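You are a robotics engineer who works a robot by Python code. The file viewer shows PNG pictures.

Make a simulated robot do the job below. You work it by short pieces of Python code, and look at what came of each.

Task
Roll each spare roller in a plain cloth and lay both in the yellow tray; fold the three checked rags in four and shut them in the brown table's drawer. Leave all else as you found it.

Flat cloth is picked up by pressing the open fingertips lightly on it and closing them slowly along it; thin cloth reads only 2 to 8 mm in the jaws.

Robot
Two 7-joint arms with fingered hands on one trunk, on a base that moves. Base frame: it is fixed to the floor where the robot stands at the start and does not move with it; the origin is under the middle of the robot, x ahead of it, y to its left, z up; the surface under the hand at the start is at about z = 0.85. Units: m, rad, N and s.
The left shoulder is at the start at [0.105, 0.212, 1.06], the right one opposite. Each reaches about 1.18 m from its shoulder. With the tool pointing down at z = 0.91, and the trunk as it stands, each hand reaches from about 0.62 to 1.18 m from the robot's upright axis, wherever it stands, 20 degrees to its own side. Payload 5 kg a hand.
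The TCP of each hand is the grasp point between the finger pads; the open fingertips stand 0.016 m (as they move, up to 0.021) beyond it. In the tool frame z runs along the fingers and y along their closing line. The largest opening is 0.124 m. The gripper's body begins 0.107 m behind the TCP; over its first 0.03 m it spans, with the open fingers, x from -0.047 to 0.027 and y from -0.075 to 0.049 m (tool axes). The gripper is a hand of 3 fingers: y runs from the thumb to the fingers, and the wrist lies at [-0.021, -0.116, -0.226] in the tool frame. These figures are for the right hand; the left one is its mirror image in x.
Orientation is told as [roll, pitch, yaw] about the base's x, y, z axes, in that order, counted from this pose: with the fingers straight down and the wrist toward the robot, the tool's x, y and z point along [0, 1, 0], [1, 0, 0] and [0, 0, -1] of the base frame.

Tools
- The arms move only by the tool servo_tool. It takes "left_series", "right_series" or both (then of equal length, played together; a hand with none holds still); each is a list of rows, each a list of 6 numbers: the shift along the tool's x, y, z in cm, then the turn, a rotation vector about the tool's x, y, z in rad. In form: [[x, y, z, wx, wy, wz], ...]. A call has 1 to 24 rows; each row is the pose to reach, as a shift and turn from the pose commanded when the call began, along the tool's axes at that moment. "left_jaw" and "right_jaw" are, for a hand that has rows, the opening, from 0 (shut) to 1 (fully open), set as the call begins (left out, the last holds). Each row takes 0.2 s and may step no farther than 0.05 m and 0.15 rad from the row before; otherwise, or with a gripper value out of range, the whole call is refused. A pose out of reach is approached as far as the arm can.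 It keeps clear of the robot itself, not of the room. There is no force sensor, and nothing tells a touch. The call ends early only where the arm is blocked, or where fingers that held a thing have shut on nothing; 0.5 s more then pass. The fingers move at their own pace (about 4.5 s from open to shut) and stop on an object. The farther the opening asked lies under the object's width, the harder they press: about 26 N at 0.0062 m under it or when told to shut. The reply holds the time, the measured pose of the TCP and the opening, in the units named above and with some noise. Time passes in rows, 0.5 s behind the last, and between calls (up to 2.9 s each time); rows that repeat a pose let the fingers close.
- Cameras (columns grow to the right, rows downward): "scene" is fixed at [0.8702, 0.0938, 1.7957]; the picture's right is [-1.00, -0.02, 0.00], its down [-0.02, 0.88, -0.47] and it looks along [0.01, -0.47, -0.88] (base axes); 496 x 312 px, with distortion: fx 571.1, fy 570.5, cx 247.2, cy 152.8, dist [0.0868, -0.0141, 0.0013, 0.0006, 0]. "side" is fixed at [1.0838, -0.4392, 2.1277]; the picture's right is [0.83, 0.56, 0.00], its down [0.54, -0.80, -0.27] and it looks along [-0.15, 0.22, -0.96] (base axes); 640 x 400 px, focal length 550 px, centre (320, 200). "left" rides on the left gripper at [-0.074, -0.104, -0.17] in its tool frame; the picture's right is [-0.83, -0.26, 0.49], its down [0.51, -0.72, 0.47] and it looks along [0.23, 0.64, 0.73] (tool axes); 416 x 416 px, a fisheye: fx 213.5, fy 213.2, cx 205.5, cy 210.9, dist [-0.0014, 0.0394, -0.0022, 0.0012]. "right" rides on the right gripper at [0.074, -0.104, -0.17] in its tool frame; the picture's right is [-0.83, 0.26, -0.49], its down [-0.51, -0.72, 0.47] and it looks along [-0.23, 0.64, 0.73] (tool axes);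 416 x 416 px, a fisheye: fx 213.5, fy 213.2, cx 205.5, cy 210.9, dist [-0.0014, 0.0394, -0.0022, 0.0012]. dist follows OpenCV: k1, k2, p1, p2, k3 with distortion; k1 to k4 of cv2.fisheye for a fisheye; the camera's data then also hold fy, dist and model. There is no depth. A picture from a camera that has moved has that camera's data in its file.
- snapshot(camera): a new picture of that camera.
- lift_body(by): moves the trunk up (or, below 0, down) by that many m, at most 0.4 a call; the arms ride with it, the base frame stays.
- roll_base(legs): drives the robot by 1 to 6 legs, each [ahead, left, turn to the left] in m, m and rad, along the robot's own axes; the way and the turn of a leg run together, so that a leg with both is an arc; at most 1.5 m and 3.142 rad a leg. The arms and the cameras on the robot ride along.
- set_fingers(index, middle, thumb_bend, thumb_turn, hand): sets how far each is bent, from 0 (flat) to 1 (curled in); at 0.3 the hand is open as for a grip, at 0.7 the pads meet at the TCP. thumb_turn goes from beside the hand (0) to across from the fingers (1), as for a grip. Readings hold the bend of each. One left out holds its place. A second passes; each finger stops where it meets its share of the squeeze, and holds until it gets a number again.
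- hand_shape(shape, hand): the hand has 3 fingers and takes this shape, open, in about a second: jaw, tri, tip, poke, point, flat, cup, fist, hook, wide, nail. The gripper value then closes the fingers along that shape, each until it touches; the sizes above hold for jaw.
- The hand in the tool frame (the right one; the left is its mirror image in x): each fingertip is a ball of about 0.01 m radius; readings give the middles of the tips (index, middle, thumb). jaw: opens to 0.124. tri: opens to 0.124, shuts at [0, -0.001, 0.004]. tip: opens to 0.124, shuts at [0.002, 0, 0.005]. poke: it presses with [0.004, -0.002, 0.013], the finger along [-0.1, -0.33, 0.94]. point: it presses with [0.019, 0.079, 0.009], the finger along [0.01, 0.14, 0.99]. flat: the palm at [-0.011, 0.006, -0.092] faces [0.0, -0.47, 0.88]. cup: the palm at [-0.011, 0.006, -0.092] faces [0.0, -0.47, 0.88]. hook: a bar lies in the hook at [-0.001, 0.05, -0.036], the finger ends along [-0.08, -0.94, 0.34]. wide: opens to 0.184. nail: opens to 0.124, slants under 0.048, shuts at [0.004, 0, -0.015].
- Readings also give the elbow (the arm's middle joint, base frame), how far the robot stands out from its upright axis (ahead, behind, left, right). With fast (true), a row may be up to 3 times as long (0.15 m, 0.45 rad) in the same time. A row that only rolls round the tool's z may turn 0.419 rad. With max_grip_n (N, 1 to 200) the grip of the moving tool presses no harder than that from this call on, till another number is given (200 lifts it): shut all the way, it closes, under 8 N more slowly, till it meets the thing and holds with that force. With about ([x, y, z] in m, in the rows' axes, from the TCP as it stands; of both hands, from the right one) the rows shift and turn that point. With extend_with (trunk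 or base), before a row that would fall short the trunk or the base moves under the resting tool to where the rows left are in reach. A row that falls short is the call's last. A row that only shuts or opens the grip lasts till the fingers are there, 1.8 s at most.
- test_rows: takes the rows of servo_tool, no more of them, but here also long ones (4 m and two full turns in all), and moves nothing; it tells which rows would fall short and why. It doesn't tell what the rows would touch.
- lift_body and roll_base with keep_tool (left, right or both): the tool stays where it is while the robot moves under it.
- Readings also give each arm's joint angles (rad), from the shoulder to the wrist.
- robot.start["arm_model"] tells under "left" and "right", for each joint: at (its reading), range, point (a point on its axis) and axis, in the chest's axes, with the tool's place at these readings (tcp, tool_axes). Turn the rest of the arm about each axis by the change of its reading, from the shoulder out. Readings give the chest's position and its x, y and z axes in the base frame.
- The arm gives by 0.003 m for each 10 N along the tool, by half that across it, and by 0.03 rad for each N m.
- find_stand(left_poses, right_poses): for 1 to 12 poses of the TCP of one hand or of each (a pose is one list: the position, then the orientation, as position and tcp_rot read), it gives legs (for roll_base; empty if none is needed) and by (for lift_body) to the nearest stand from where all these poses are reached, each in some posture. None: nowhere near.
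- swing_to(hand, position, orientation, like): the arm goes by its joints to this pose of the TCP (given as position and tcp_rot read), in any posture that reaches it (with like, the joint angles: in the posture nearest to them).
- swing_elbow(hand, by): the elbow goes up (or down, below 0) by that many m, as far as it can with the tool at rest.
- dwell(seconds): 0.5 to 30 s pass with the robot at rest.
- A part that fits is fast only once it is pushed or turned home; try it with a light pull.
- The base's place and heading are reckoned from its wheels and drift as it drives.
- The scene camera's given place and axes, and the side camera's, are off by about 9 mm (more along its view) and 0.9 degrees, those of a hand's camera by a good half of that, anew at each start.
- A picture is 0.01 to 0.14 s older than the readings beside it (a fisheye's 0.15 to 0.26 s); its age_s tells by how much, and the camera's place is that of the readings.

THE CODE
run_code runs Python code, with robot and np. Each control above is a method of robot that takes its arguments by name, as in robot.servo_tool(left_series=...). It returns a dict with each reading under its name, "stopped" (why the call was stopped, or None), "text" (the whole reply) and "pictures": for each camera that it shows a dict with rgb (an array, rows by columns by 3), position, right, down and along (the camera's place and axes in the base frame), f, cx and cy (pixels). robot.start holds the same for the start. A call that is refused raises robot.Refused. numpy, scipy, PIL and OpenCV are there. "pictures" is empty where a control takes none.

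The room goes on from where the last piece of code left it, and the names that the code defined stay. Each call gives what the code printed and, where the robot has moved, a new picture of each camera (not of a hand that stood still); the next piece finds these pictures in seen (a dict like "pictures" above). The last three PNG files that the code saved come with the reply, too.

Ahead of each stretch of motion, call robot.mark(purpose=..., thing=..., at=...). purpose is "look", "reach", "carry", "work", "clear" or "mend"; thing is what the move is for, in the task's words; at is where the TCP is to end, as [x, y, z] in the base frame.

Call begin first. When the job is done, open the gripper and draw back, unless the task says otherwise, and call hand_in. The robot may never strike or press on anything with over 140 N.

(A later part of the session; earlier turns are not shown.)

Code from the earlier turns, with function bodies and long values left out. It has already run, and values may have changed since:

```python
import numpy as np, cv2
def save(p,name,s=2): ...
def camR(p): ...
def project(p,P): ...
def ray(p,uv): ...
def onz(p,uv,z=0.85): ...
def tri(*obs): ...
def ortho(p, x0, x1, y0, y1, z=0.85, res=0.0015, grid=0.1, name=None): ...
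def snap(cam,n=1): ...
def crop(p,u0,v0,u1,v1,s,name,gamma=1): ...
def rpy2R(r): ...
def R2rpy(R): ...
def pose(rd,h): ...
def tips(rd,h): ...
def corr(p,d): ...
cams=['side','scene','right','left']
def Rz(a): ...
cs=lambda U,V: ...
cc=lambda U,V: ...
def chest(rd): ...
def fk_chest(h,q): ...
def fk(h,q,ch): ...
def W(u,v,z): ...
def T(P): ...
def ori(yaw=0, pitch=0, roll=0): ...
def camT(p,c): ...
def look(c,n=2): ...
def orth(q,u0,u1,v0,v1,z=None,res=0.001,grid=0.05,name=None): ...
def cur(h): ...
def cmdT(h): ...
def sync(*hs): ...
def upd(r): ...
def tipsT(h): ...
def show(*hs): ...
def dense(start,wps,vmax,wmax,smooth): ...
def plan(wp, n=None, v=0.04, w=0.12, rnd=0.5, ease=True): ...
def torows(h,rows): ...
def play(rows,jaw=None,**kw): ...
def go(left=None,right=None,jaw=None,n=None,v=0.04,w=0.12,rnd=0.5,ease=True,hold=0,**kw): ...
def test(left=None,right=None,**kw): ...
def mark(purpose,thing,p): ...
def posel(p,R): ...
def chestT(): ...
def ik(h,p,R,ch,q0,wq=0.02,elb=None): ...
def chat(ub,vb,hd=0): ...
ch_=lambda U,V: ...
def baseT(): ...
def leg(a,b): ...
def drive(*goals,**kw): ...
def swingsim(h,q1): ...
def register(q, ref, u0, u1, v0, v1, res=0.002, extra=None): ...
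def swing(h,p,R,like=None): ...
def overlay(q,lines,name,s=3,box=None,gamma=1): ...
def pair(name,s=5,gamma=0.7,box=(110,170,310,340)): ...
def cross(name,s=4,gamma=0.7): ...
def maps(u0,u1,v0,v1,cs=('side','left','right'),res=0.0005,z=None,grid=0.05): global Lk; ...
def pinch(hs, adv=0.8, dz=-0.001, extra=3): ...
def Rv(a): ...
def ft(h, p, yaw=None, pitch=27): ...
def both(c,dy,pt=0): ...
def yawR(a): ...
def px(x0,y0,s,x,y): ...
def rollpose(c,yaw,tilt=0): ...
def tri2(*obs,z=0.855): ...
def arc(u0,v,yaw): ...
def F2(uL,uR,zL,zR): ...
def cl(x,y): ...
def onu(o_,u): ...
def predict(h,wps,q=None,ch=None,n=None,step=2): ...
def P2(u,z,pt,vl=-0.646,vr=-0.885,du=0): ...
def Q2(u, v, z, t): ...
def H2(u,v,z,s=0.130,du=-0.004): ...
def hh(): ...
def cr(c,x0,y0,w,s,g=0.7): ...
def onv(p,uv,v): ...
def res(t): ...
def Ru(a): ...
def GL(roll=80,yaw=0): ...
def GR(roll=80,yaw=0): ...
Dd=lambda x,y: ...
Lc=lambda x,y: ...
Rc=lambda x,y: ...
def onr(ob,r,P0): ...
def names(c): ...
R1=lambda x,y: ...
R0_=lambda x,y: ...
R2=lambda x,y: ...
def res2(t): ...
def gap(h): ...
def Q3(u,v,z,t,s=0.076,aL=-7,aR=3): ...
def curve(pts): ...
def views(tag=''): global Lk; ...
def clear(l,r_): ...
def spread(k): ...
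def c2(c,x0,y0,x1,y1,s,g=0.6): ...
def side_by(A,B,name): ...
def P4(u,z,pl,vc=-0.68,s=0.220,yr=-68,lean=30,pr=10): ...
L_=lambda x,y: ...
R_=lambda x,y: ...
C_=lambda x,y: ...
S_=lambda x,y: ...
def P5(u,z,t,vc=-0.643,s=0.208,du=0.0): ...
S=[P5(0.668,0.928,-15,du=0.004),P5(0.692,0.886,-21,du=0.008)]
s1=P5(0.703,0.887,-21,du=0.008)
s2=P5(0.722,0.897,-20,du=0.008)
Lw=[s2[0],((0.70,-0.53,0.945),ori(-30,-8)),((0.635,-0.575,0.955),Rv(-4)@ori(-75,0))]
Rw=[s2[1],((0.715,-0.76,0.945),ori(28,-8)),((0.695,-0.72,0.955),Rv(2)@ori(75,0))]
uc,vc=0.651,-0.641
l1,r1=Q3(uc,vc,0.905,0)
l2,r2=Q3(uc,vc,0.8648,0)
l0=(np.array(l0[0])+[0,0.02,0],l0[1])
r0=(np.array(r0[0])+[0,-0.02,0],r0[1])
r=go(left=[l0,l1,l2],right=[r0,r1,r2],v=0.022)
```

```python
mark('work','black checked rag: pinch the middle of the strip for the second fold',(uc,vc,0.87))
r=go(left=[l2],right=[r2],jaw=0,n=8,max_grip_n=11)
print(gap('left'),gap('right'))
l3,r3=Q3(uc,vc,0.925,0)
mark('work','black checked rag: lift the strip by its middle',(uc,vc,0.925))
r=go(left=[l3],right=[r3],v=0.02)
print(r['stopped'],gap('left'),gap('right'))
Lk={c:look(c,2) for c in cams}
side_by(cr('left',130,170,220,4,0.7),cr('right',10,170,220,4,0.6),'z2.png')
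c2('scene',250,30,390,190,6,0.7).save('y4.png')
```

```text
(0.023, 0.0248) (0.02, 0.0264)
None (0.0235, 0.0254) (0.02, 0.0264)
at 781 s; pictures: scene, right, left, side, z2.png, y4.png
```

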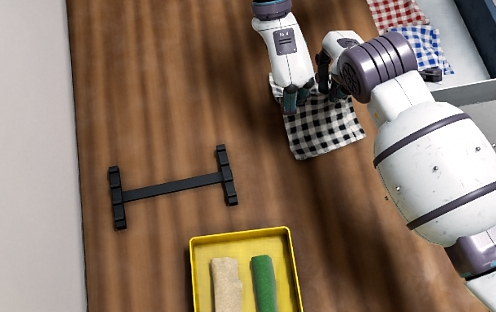

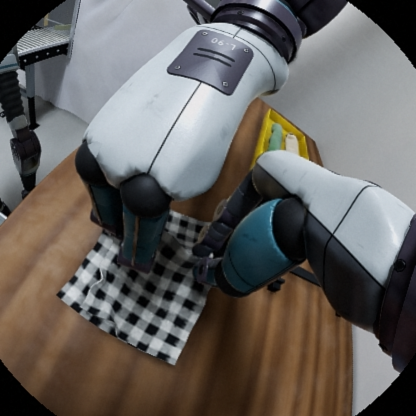

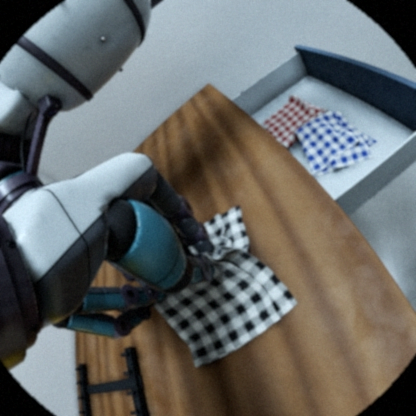

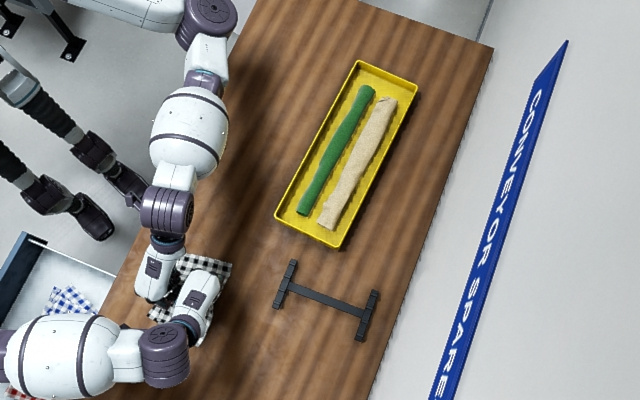

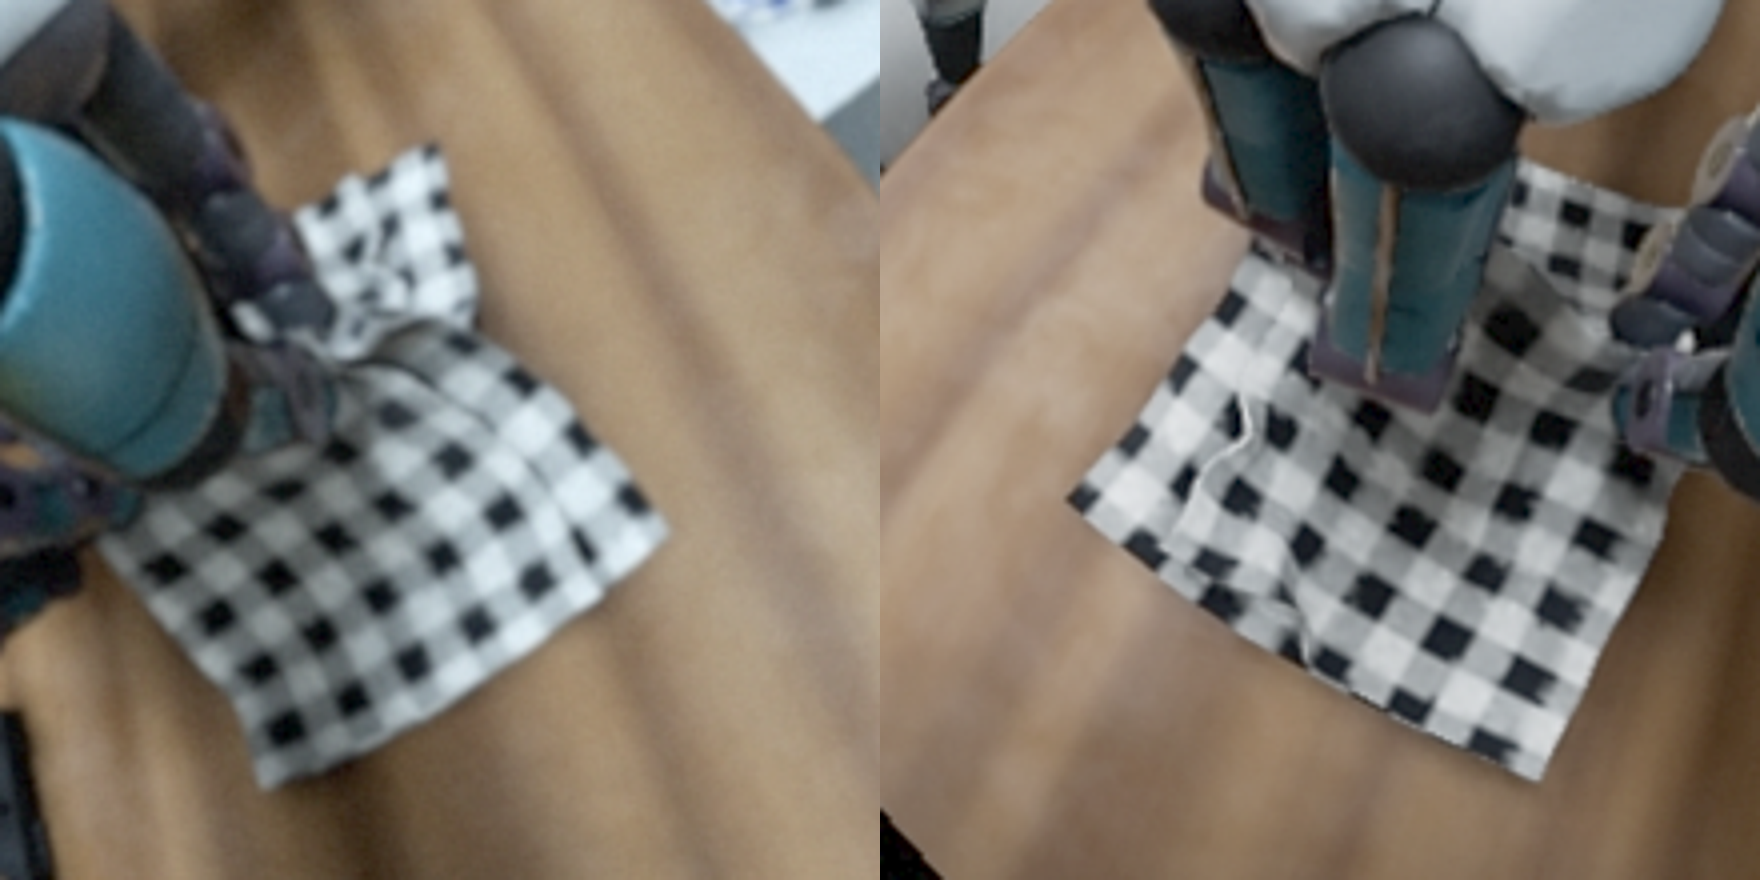

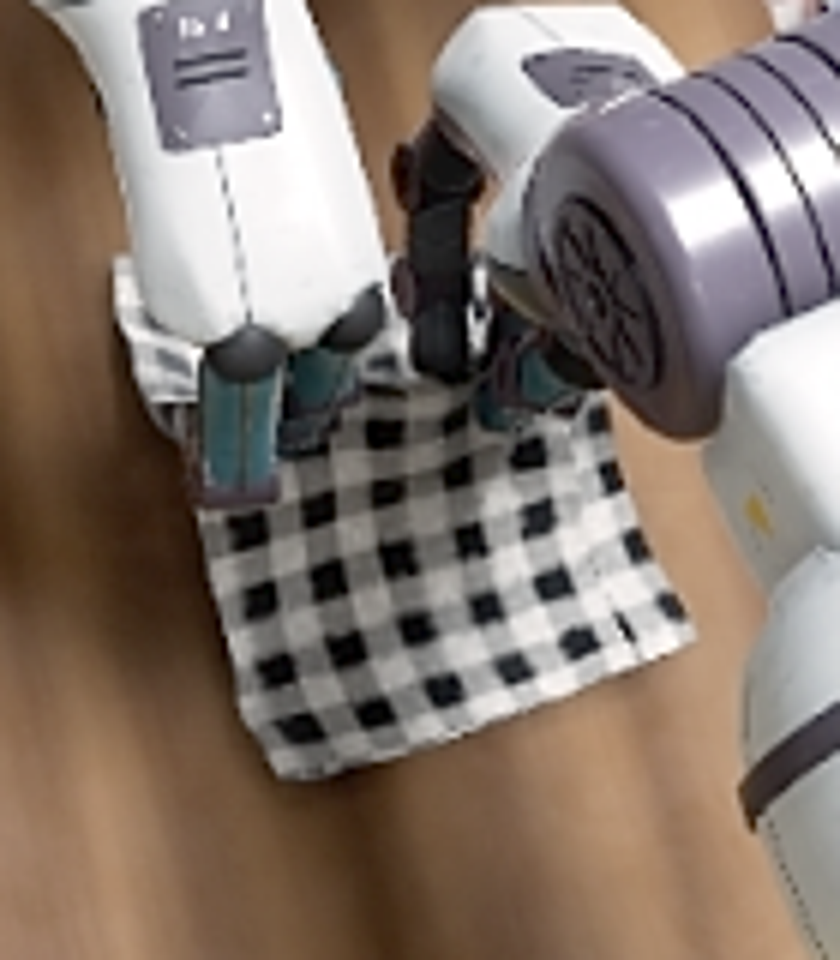

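```python
ud=0.346
path=[(uc,vc,0.985,0),(0.63,-0.655,1.022,0),(0.55,-0.71,1.028,0),(0.42,-0.755,1.022,-8),(ud,-0.765,0.968,-18),(ud,-0.755,0.912,-22)]
Lw=[Q3(*p)[0] for p in path]; Rw=[Q3(*p)[1] for p in path]
predict('left',Lw,step=4); predict('right',Rw,step=4)
mark('carry','black checked rag: into the drawer',(ud,-0.755,0.912))
r=go(left=Lw,right=Rw,v=0.028)
print(r['stopped'],gap('left'),gap('right'))
def dviews():
    maps(0.18,0.52,-1.02,-0.64,z=0.745,cs=('left',),res=0.0004)
    side_by(cr('left',150,190,150,6,0.7),cr('right',50,200,160,6,0.55),'z3.png')
    side_by(c2('scene',365,0,480,110,8,0.7),c2('side',0,260,130,390,7,0.7),'y5.png')
dviews()
```

```text
[ 0.613 -0.648  0.942] elbow [ 0.476 -0.11   1.09 ] q [ 1.29  0.64 -1.05  1.81  1.17 -1.1  -0.28] err 0.0000
   [ 0.539 -0.698  1.027] elbow [ 0.499 -0.157  1.112] q [ 1.38  0.55 -1.06  1.95  1.11 -1.24 -0.04] err 0.0000
   [ 0.395 -0.757  1.02 ] elbow [ 0.502 -0.266  1.103] q [ 1.42  0.33 -1.19  2.07  0.94 -1.48  0.28] err 0.0000
   [ 0.308 -0.764  0.925] elbow [ 0.474 -0.338  1.071] q [ 1.37  0.17 -1.39  2.    0.85 -1.63  0.43] err 0.0000
   [ 0.308 -0.762  0.913] elbow [ 0.472 -0.336  1.067] q [ 1.36  0.17 -1.4   1.99  0.85 -1.63  0.43] err 0.0000
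   [ 0.689 -0.634  0.941] elbow [ 0.302 -0.898  1.169] q [ 1.58  0.32 -1.29  1.12  1.86 -1.37 -1.22] err 0.0000
   [ 0.615 -0.684  1.026] elbow [ 0.242 -0.979  1.199] q [ 1.62  0.53 -1.24  1.42  1.91 -1.42 -1.08] err 0.0000
   [ 0.471 -0.743  1.019] elbow [ 0.096 -1.066  1.182] q [ 1.47  0.87 -1.16  1.77  2.05 -1.35 -1.11] err 0.0000
   [ 0.384 -0.75   0.924] elbow [-0.004 -1.08   1.141] q [ 1.19  1.03 -1.13  1.83  2.23 -1.21 -1.41] err 0.0000
   [ 0.384 -0.748  0.912] elbow [-0.004 -1.077  1.135] q [ 1.17  1.02 -1.13  1.81  2.23 -1.21 -1.44] err 0.0000
None (0.0229, 0.0247) (0.02, 0.0264)
at 786 s; pictures: scene, right, left, side, o0.png, z3.png, y5.png
```

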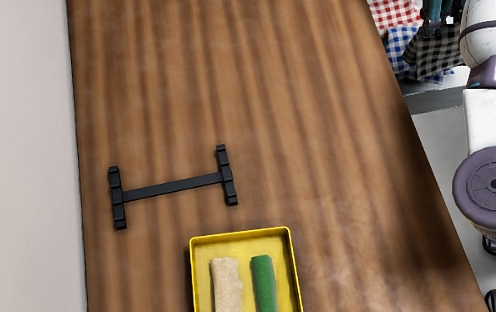

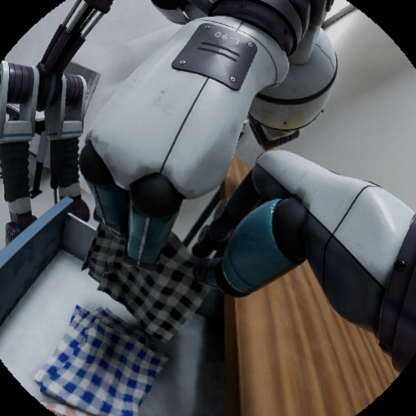

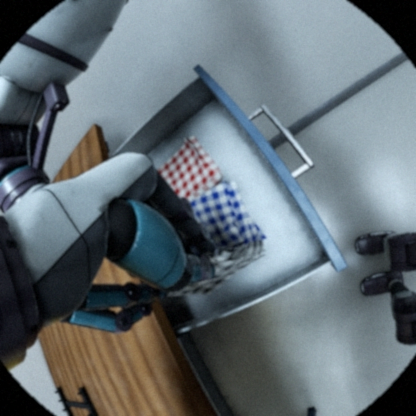

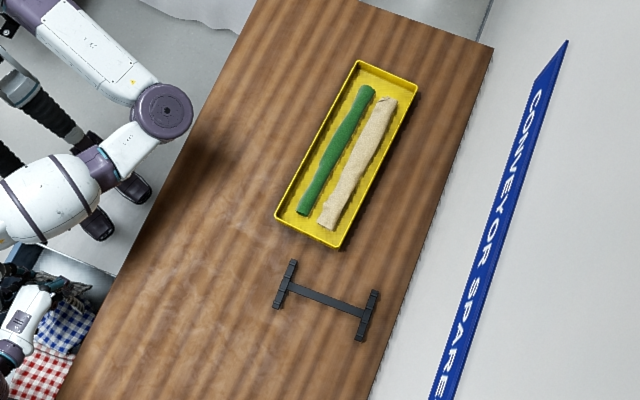

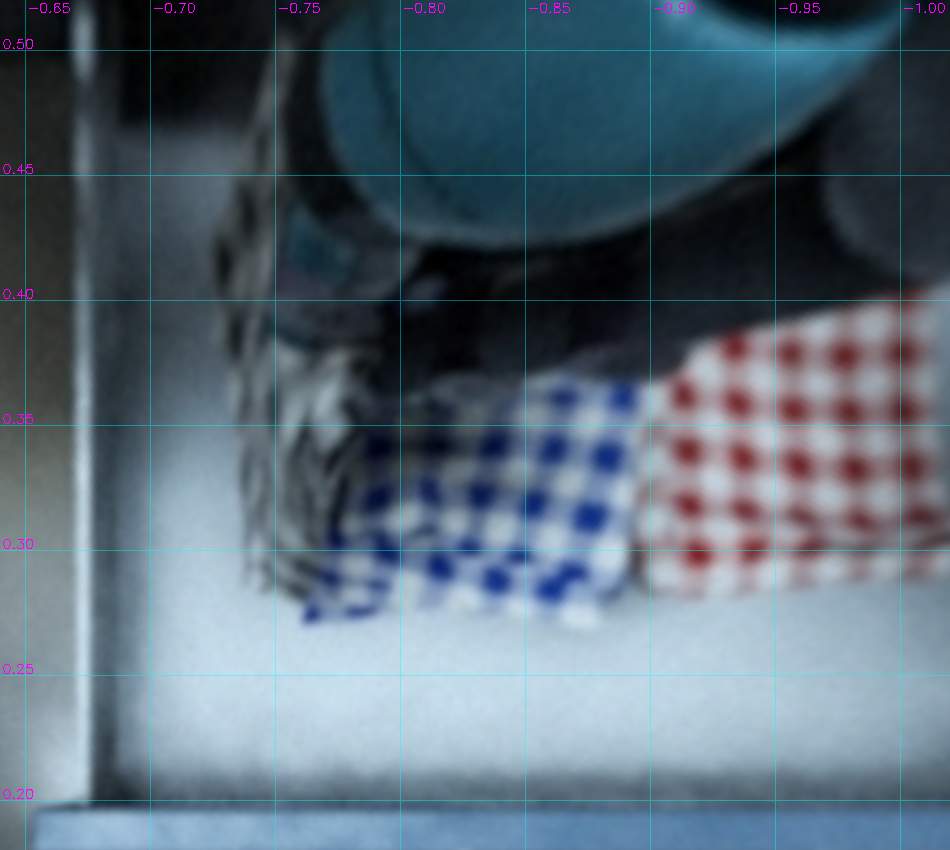

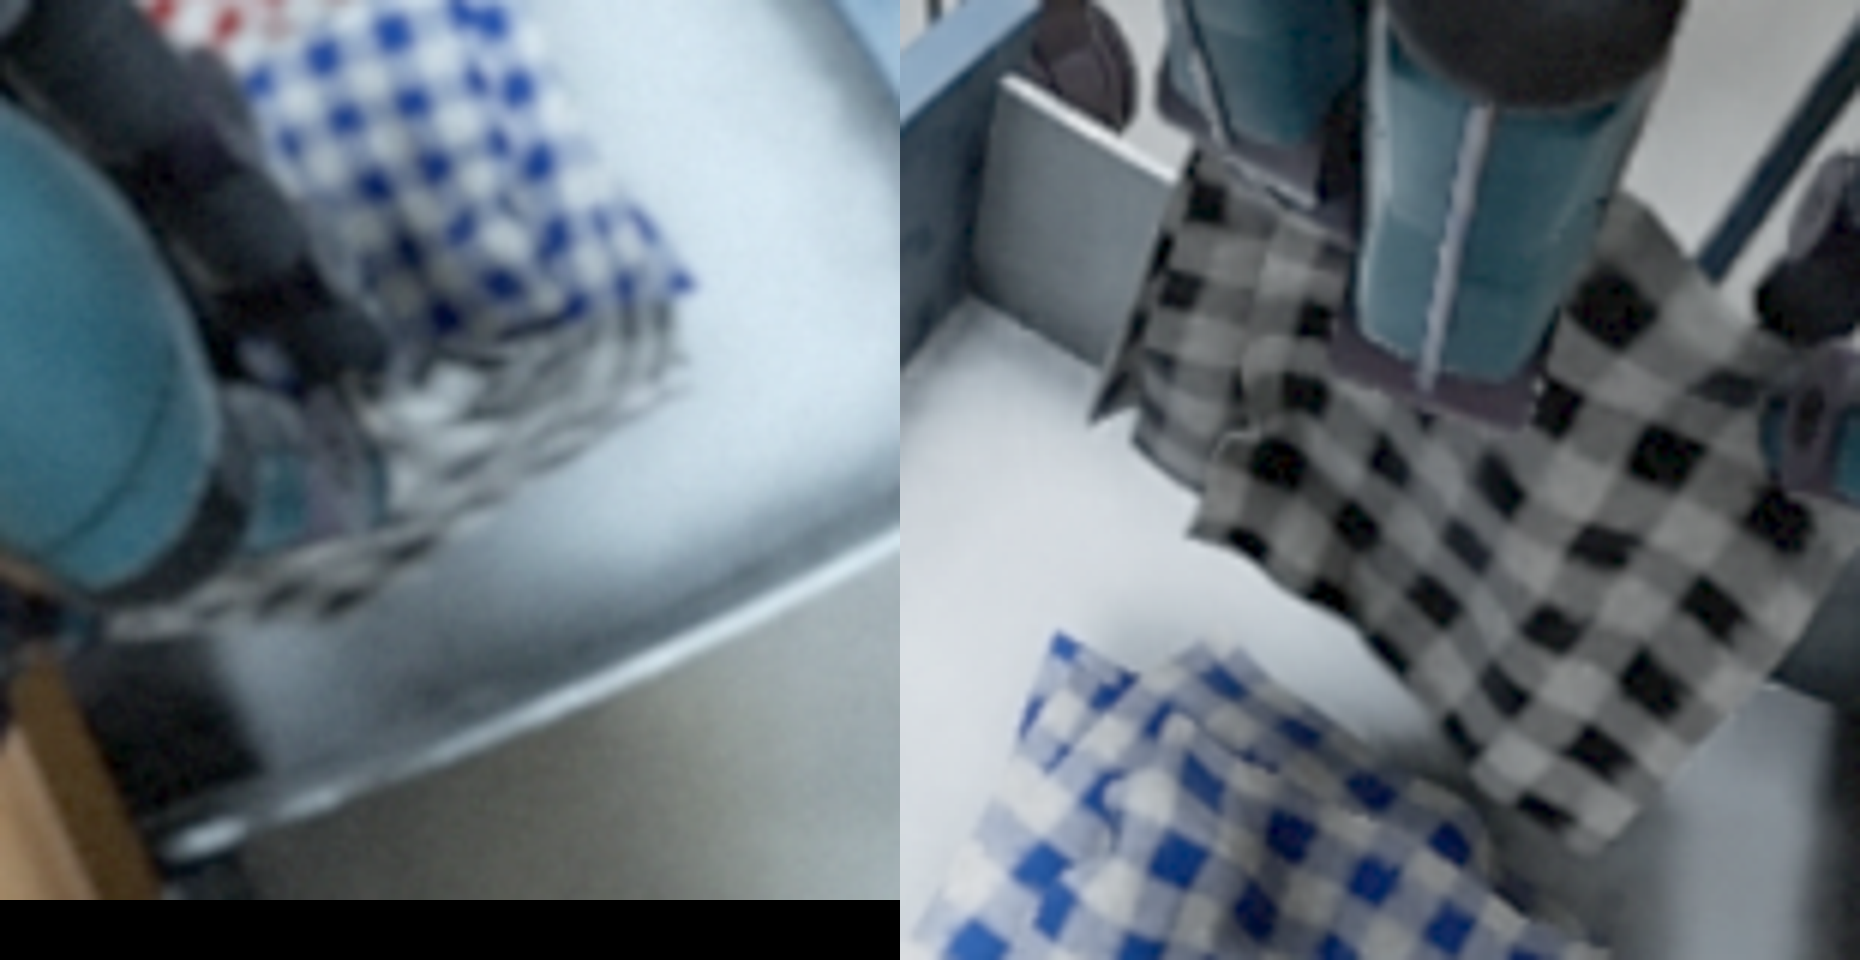

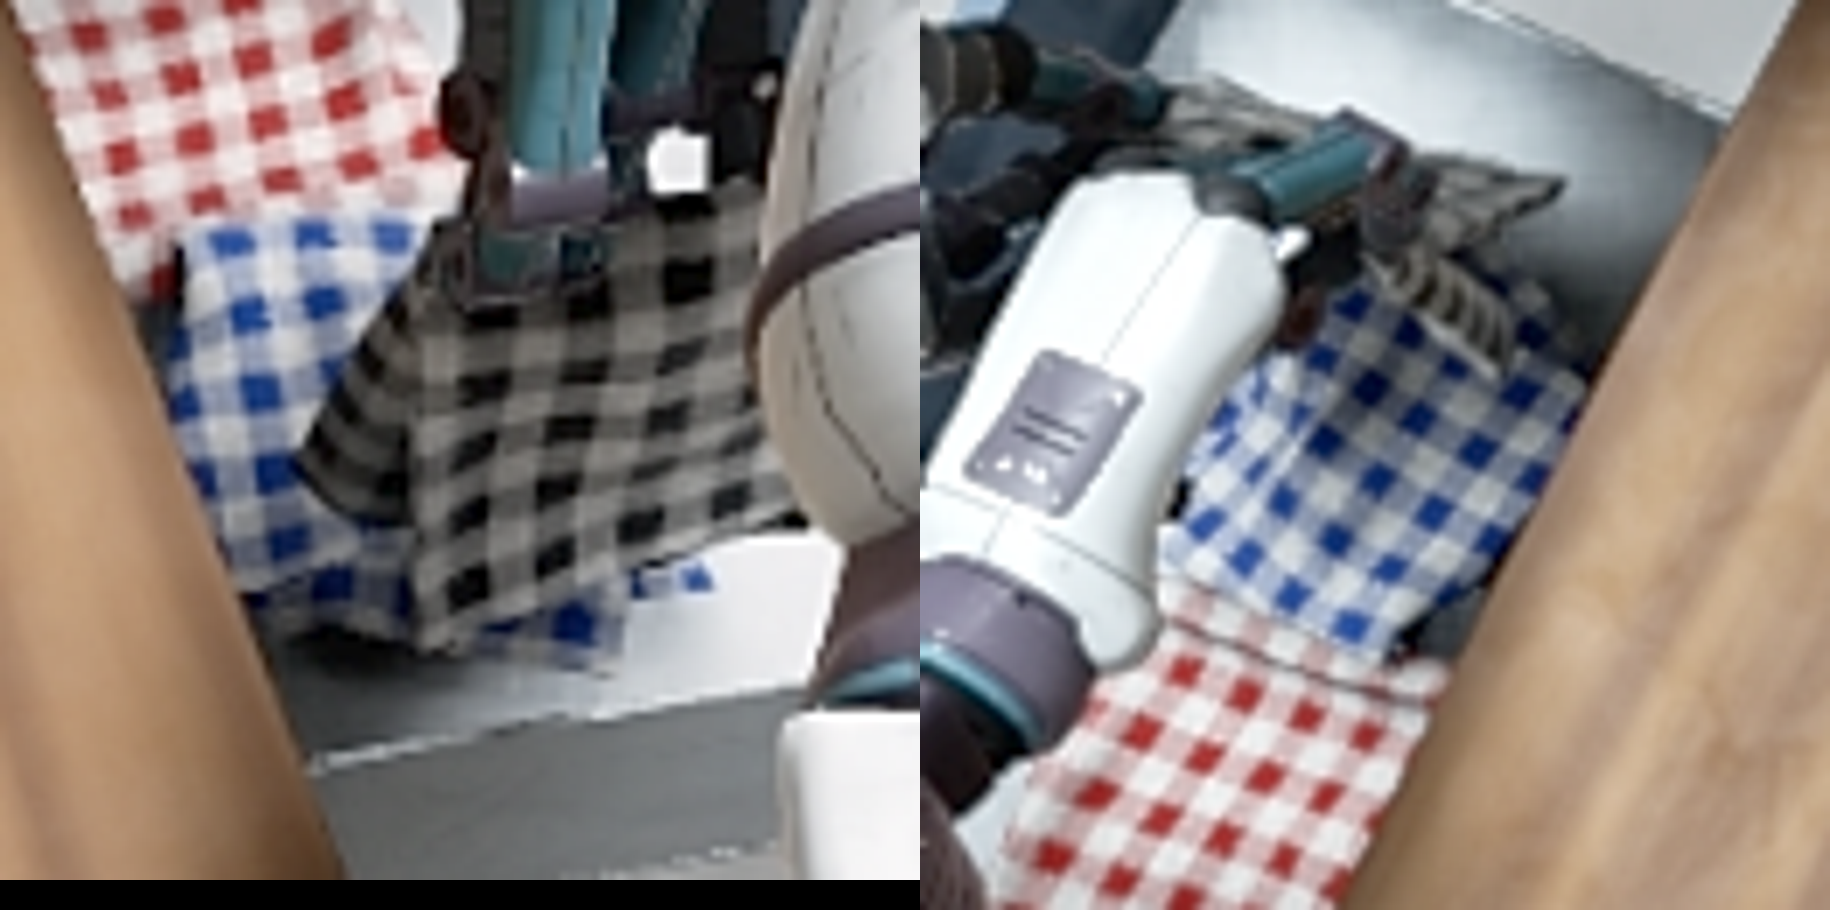

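```python
L_=lambda x,y:(Lk['left'],px(150,190,6,x,y)); R_=lambda x,y:(Lk['right'],px(50,200,6,x-900,y))
C_=lambda x,y:(Lk['scene'],px(365,0,8,x,y)); S_=lambda x,y:(Lk['side'],px(0,260,7,x-920,y))
print('trail far',tri(C_(428,650),S_(1565,180)))
print('lead far',tri(C_(295,462),S_(1497,380)),tri(C_(295,462),R_(1600,852)))
print('trail near',tri(L_(688,385),R_(1090,422)))
print('lead near',tri(L_(672,300),R_(1132,440)),tri(L_(600,312),R_(1190,535)))
print('blue',tri(C_(712,578),R_(1058,635)),tri(C_(610,672),R_(1235,650)), tri(C_(345,235),S_(1293,597)))
```

```text
trail far (array([ 0.3879, -0.715 ,  0.7832]), [0.0005, 0.0005])
lead far (array([ 0.3988, -0.7846,  0.7793]), [0.0011, 0.0011]) (array([ 0.401 , -0.7819,  0.7826]), [0.0006, 0.0006])
trail near (array([ 0.2699, -0.7395,  0.7962]), [0.0058, 0.0058])
lead near (array([ 0.2717, -0.7527,  0.8072]), [0.0059, 0.0059]) (array([ 0.2907, -0.7604,  0.7972]), [0.0058, 0.0058])
blue (array([ 0.2734, -0.7576,  0.7251]), [0.0015, 0.0015]) (array([ 0.3126, -0.7355,  0.7219]), [0.0008, 0.0008]) (array([ 0.3504, -0.8792,  0.7489]), [0.0035, 0.0035])
at 786 s; pictures: none, as the robot has not moved
```

```python
path=[(ud,-0.728,0.882,-22),(ud,-0.726,0.865,-22),(ud,-0.765,0.853,-22),(ud,-0.795,0.836,-23)]
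Lw=[Q3(*p)[0] for p in path]; Rw=[Q3(*p)[1] for p in path]
mark('work','black checked rag: lay the second fold in the drawer',(ud,-0.795,0.836))
r=go(left=Lw,right=Rw,v=0.013,rnd=0.35)
print(r['stopped'],gap('left'),gap('right'))
dviews()
```

```text
None (0.0229, 0.0247) (0.02, 0.0264)
at 789 s; pictures: scene, right, left, side, o0.png, z3.png, y5.png
```

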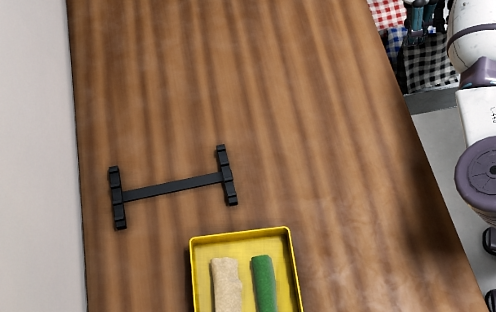

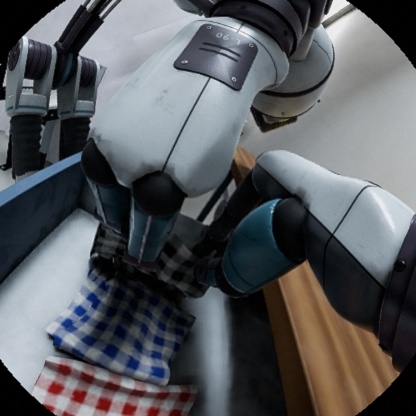

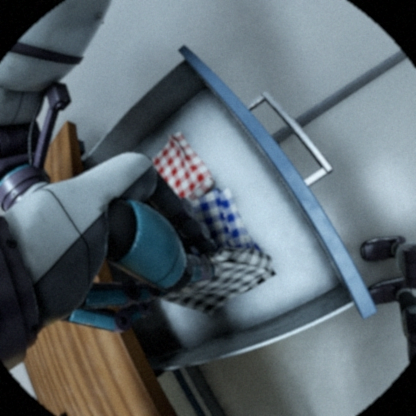

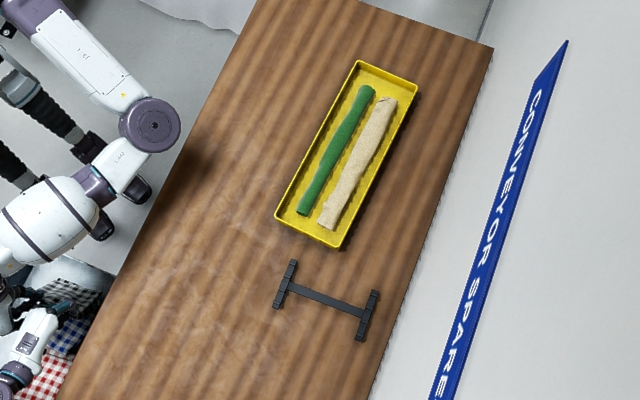

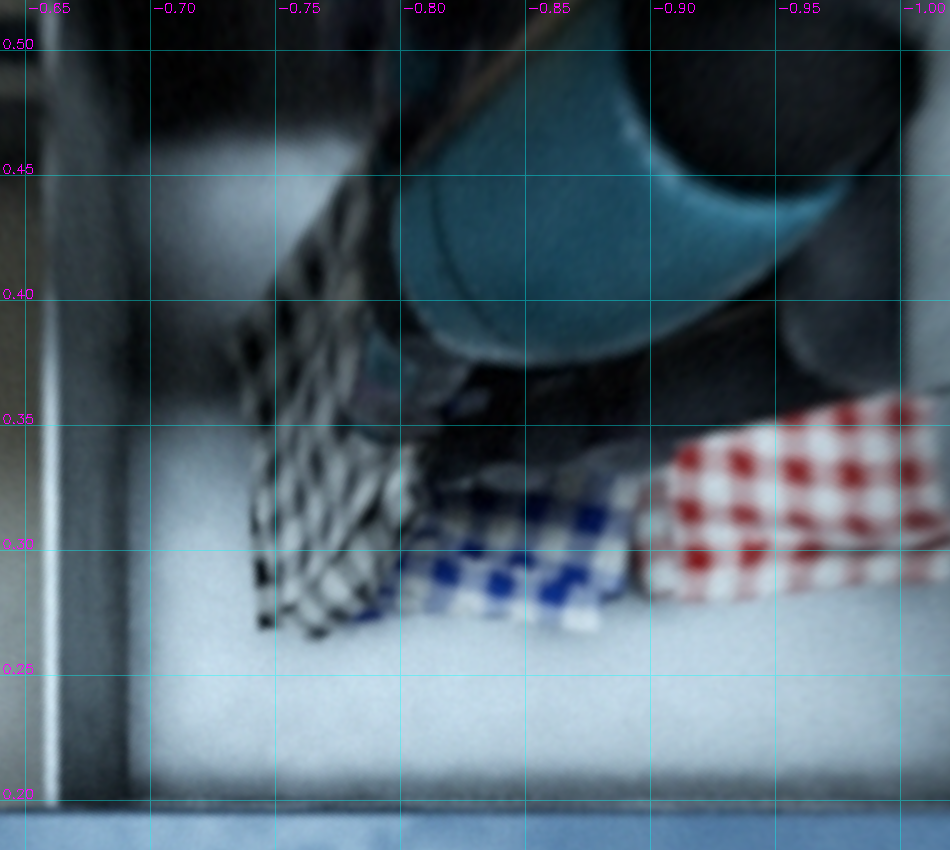

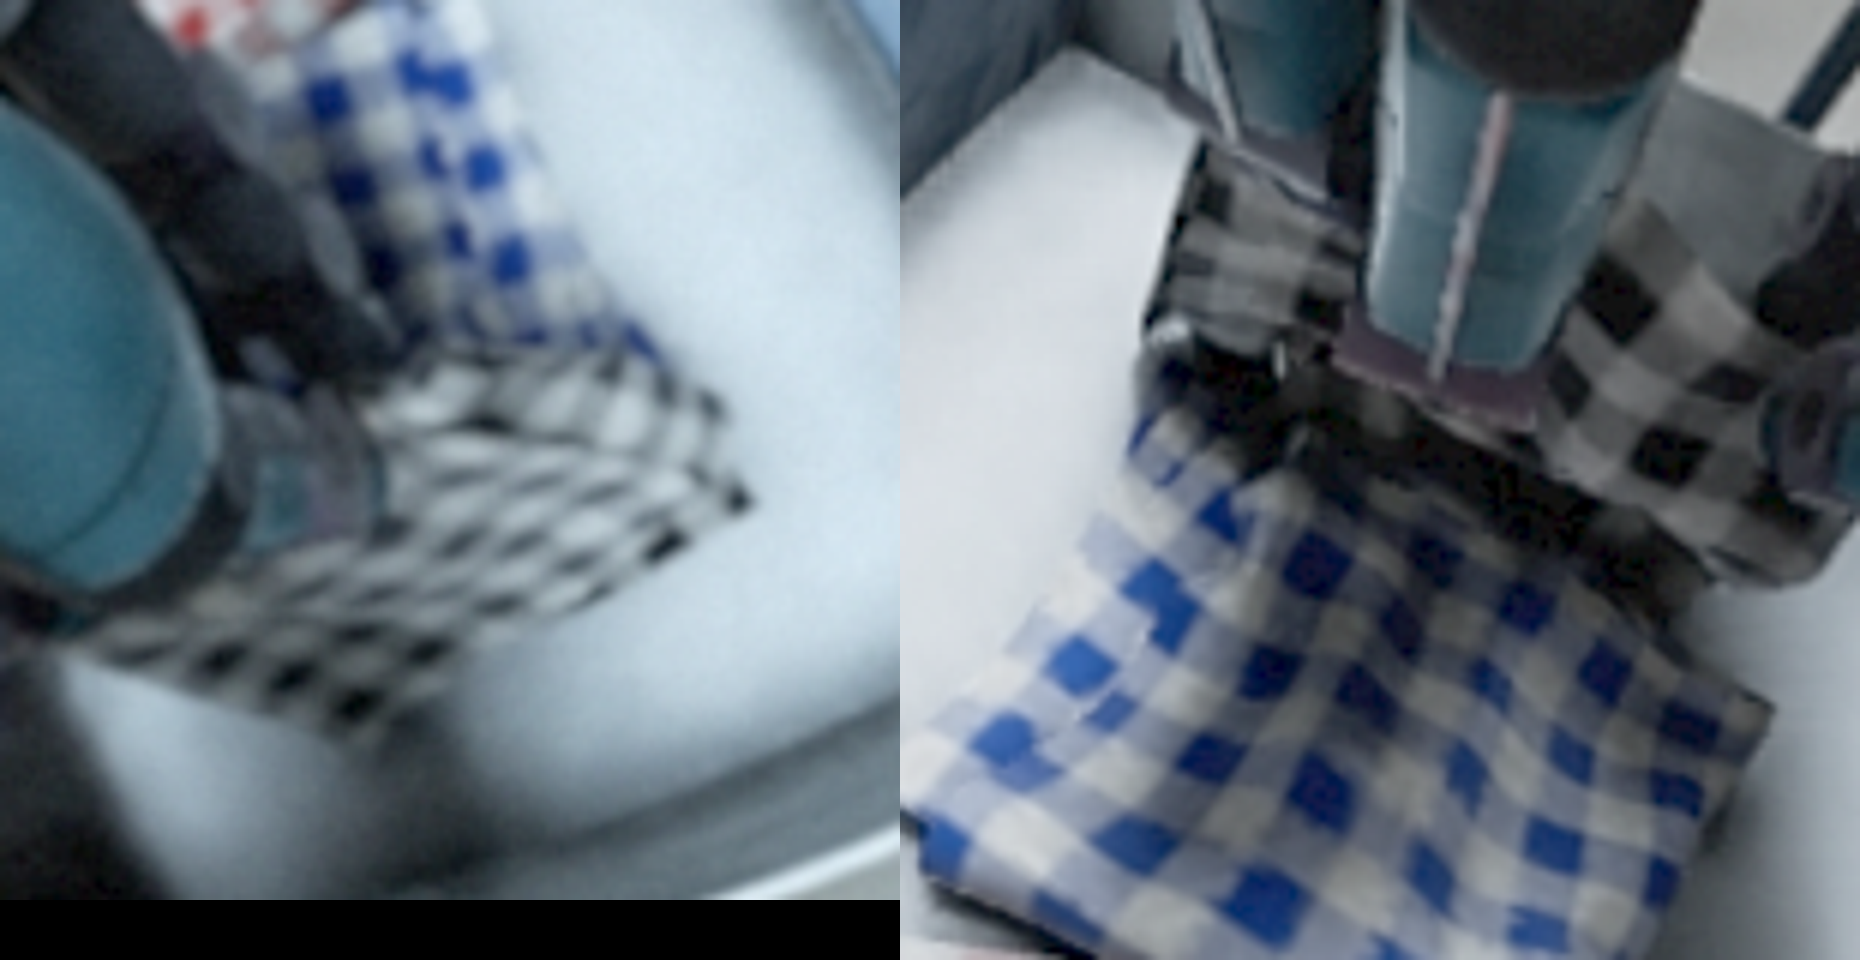

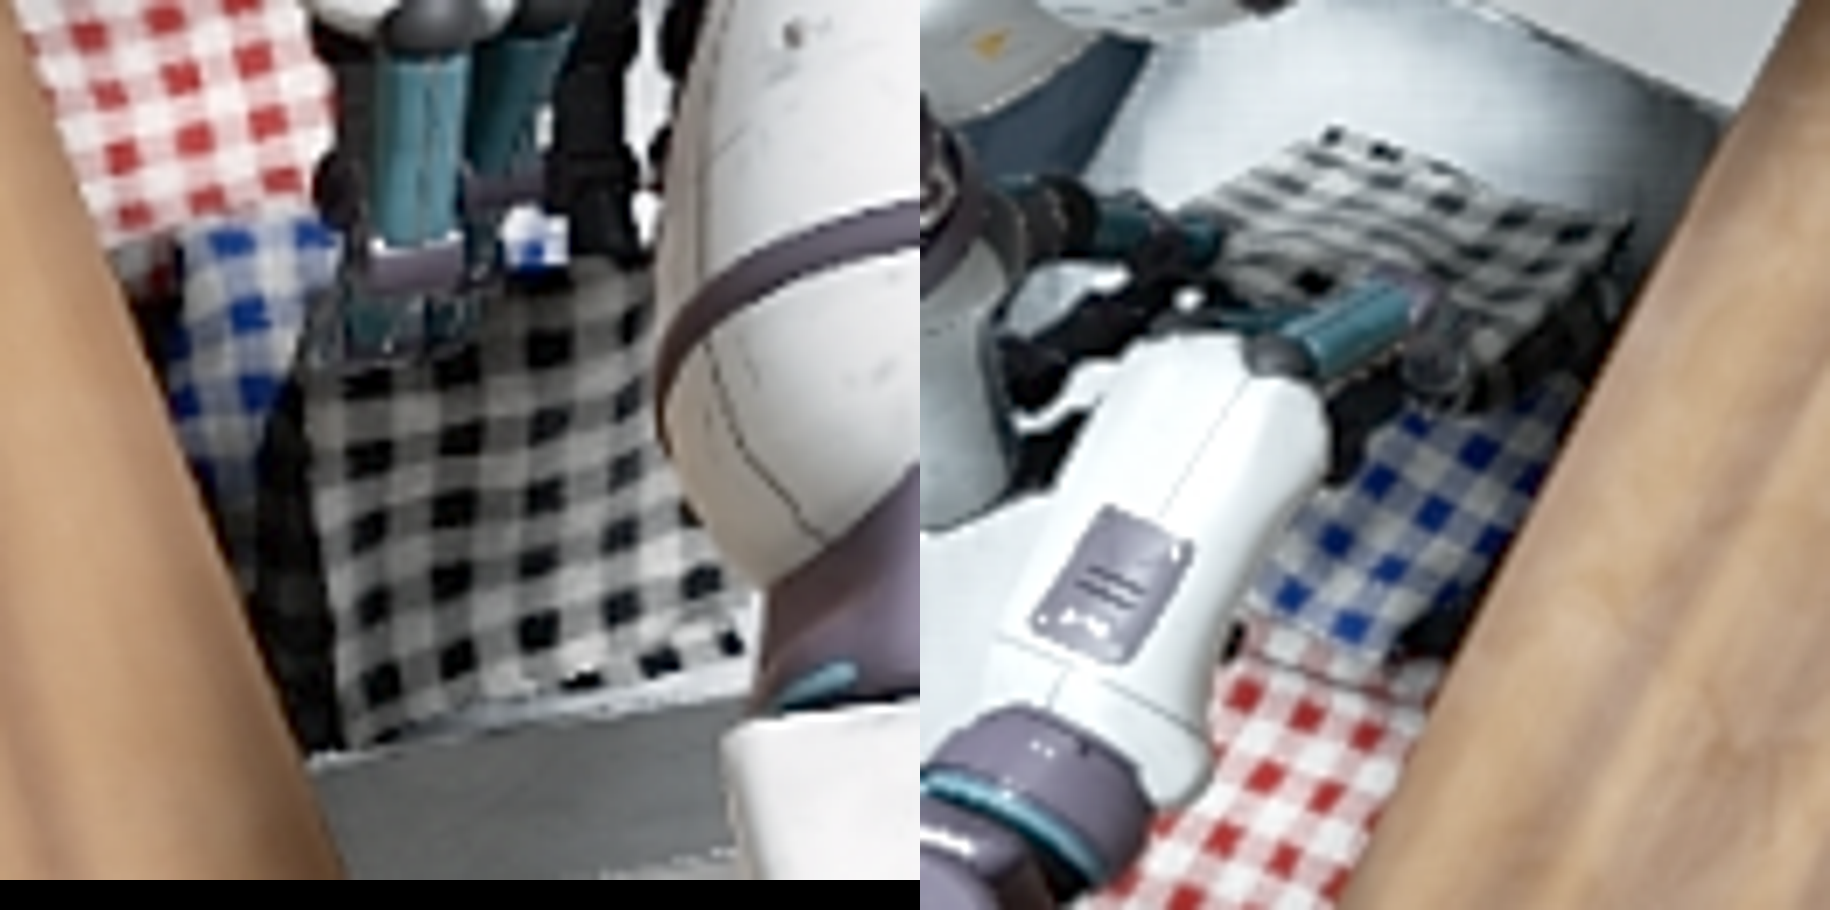

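```python
path=[(ud,-0.832,0.810,-23),(ud,-0.858,0.785,-24)]
Lw=[Q3(*p)[0] for p in path]; Rw=[Q3(*p)[1] for p in path]
mark('work','black checked rag: lay the second fold in the drawer',(ud,-0.858,0.785))
r=go(left=Lw,right=Rw,v=0.014)
print(r['stopped'],gap('left'),gap('right'))
dviews()
```

```text
None (0.0229, 0.0247) (0.02, 0.0264)
at 791 s; pictures: scene, right, left, side, o0.png, z3.png, y5.png
```

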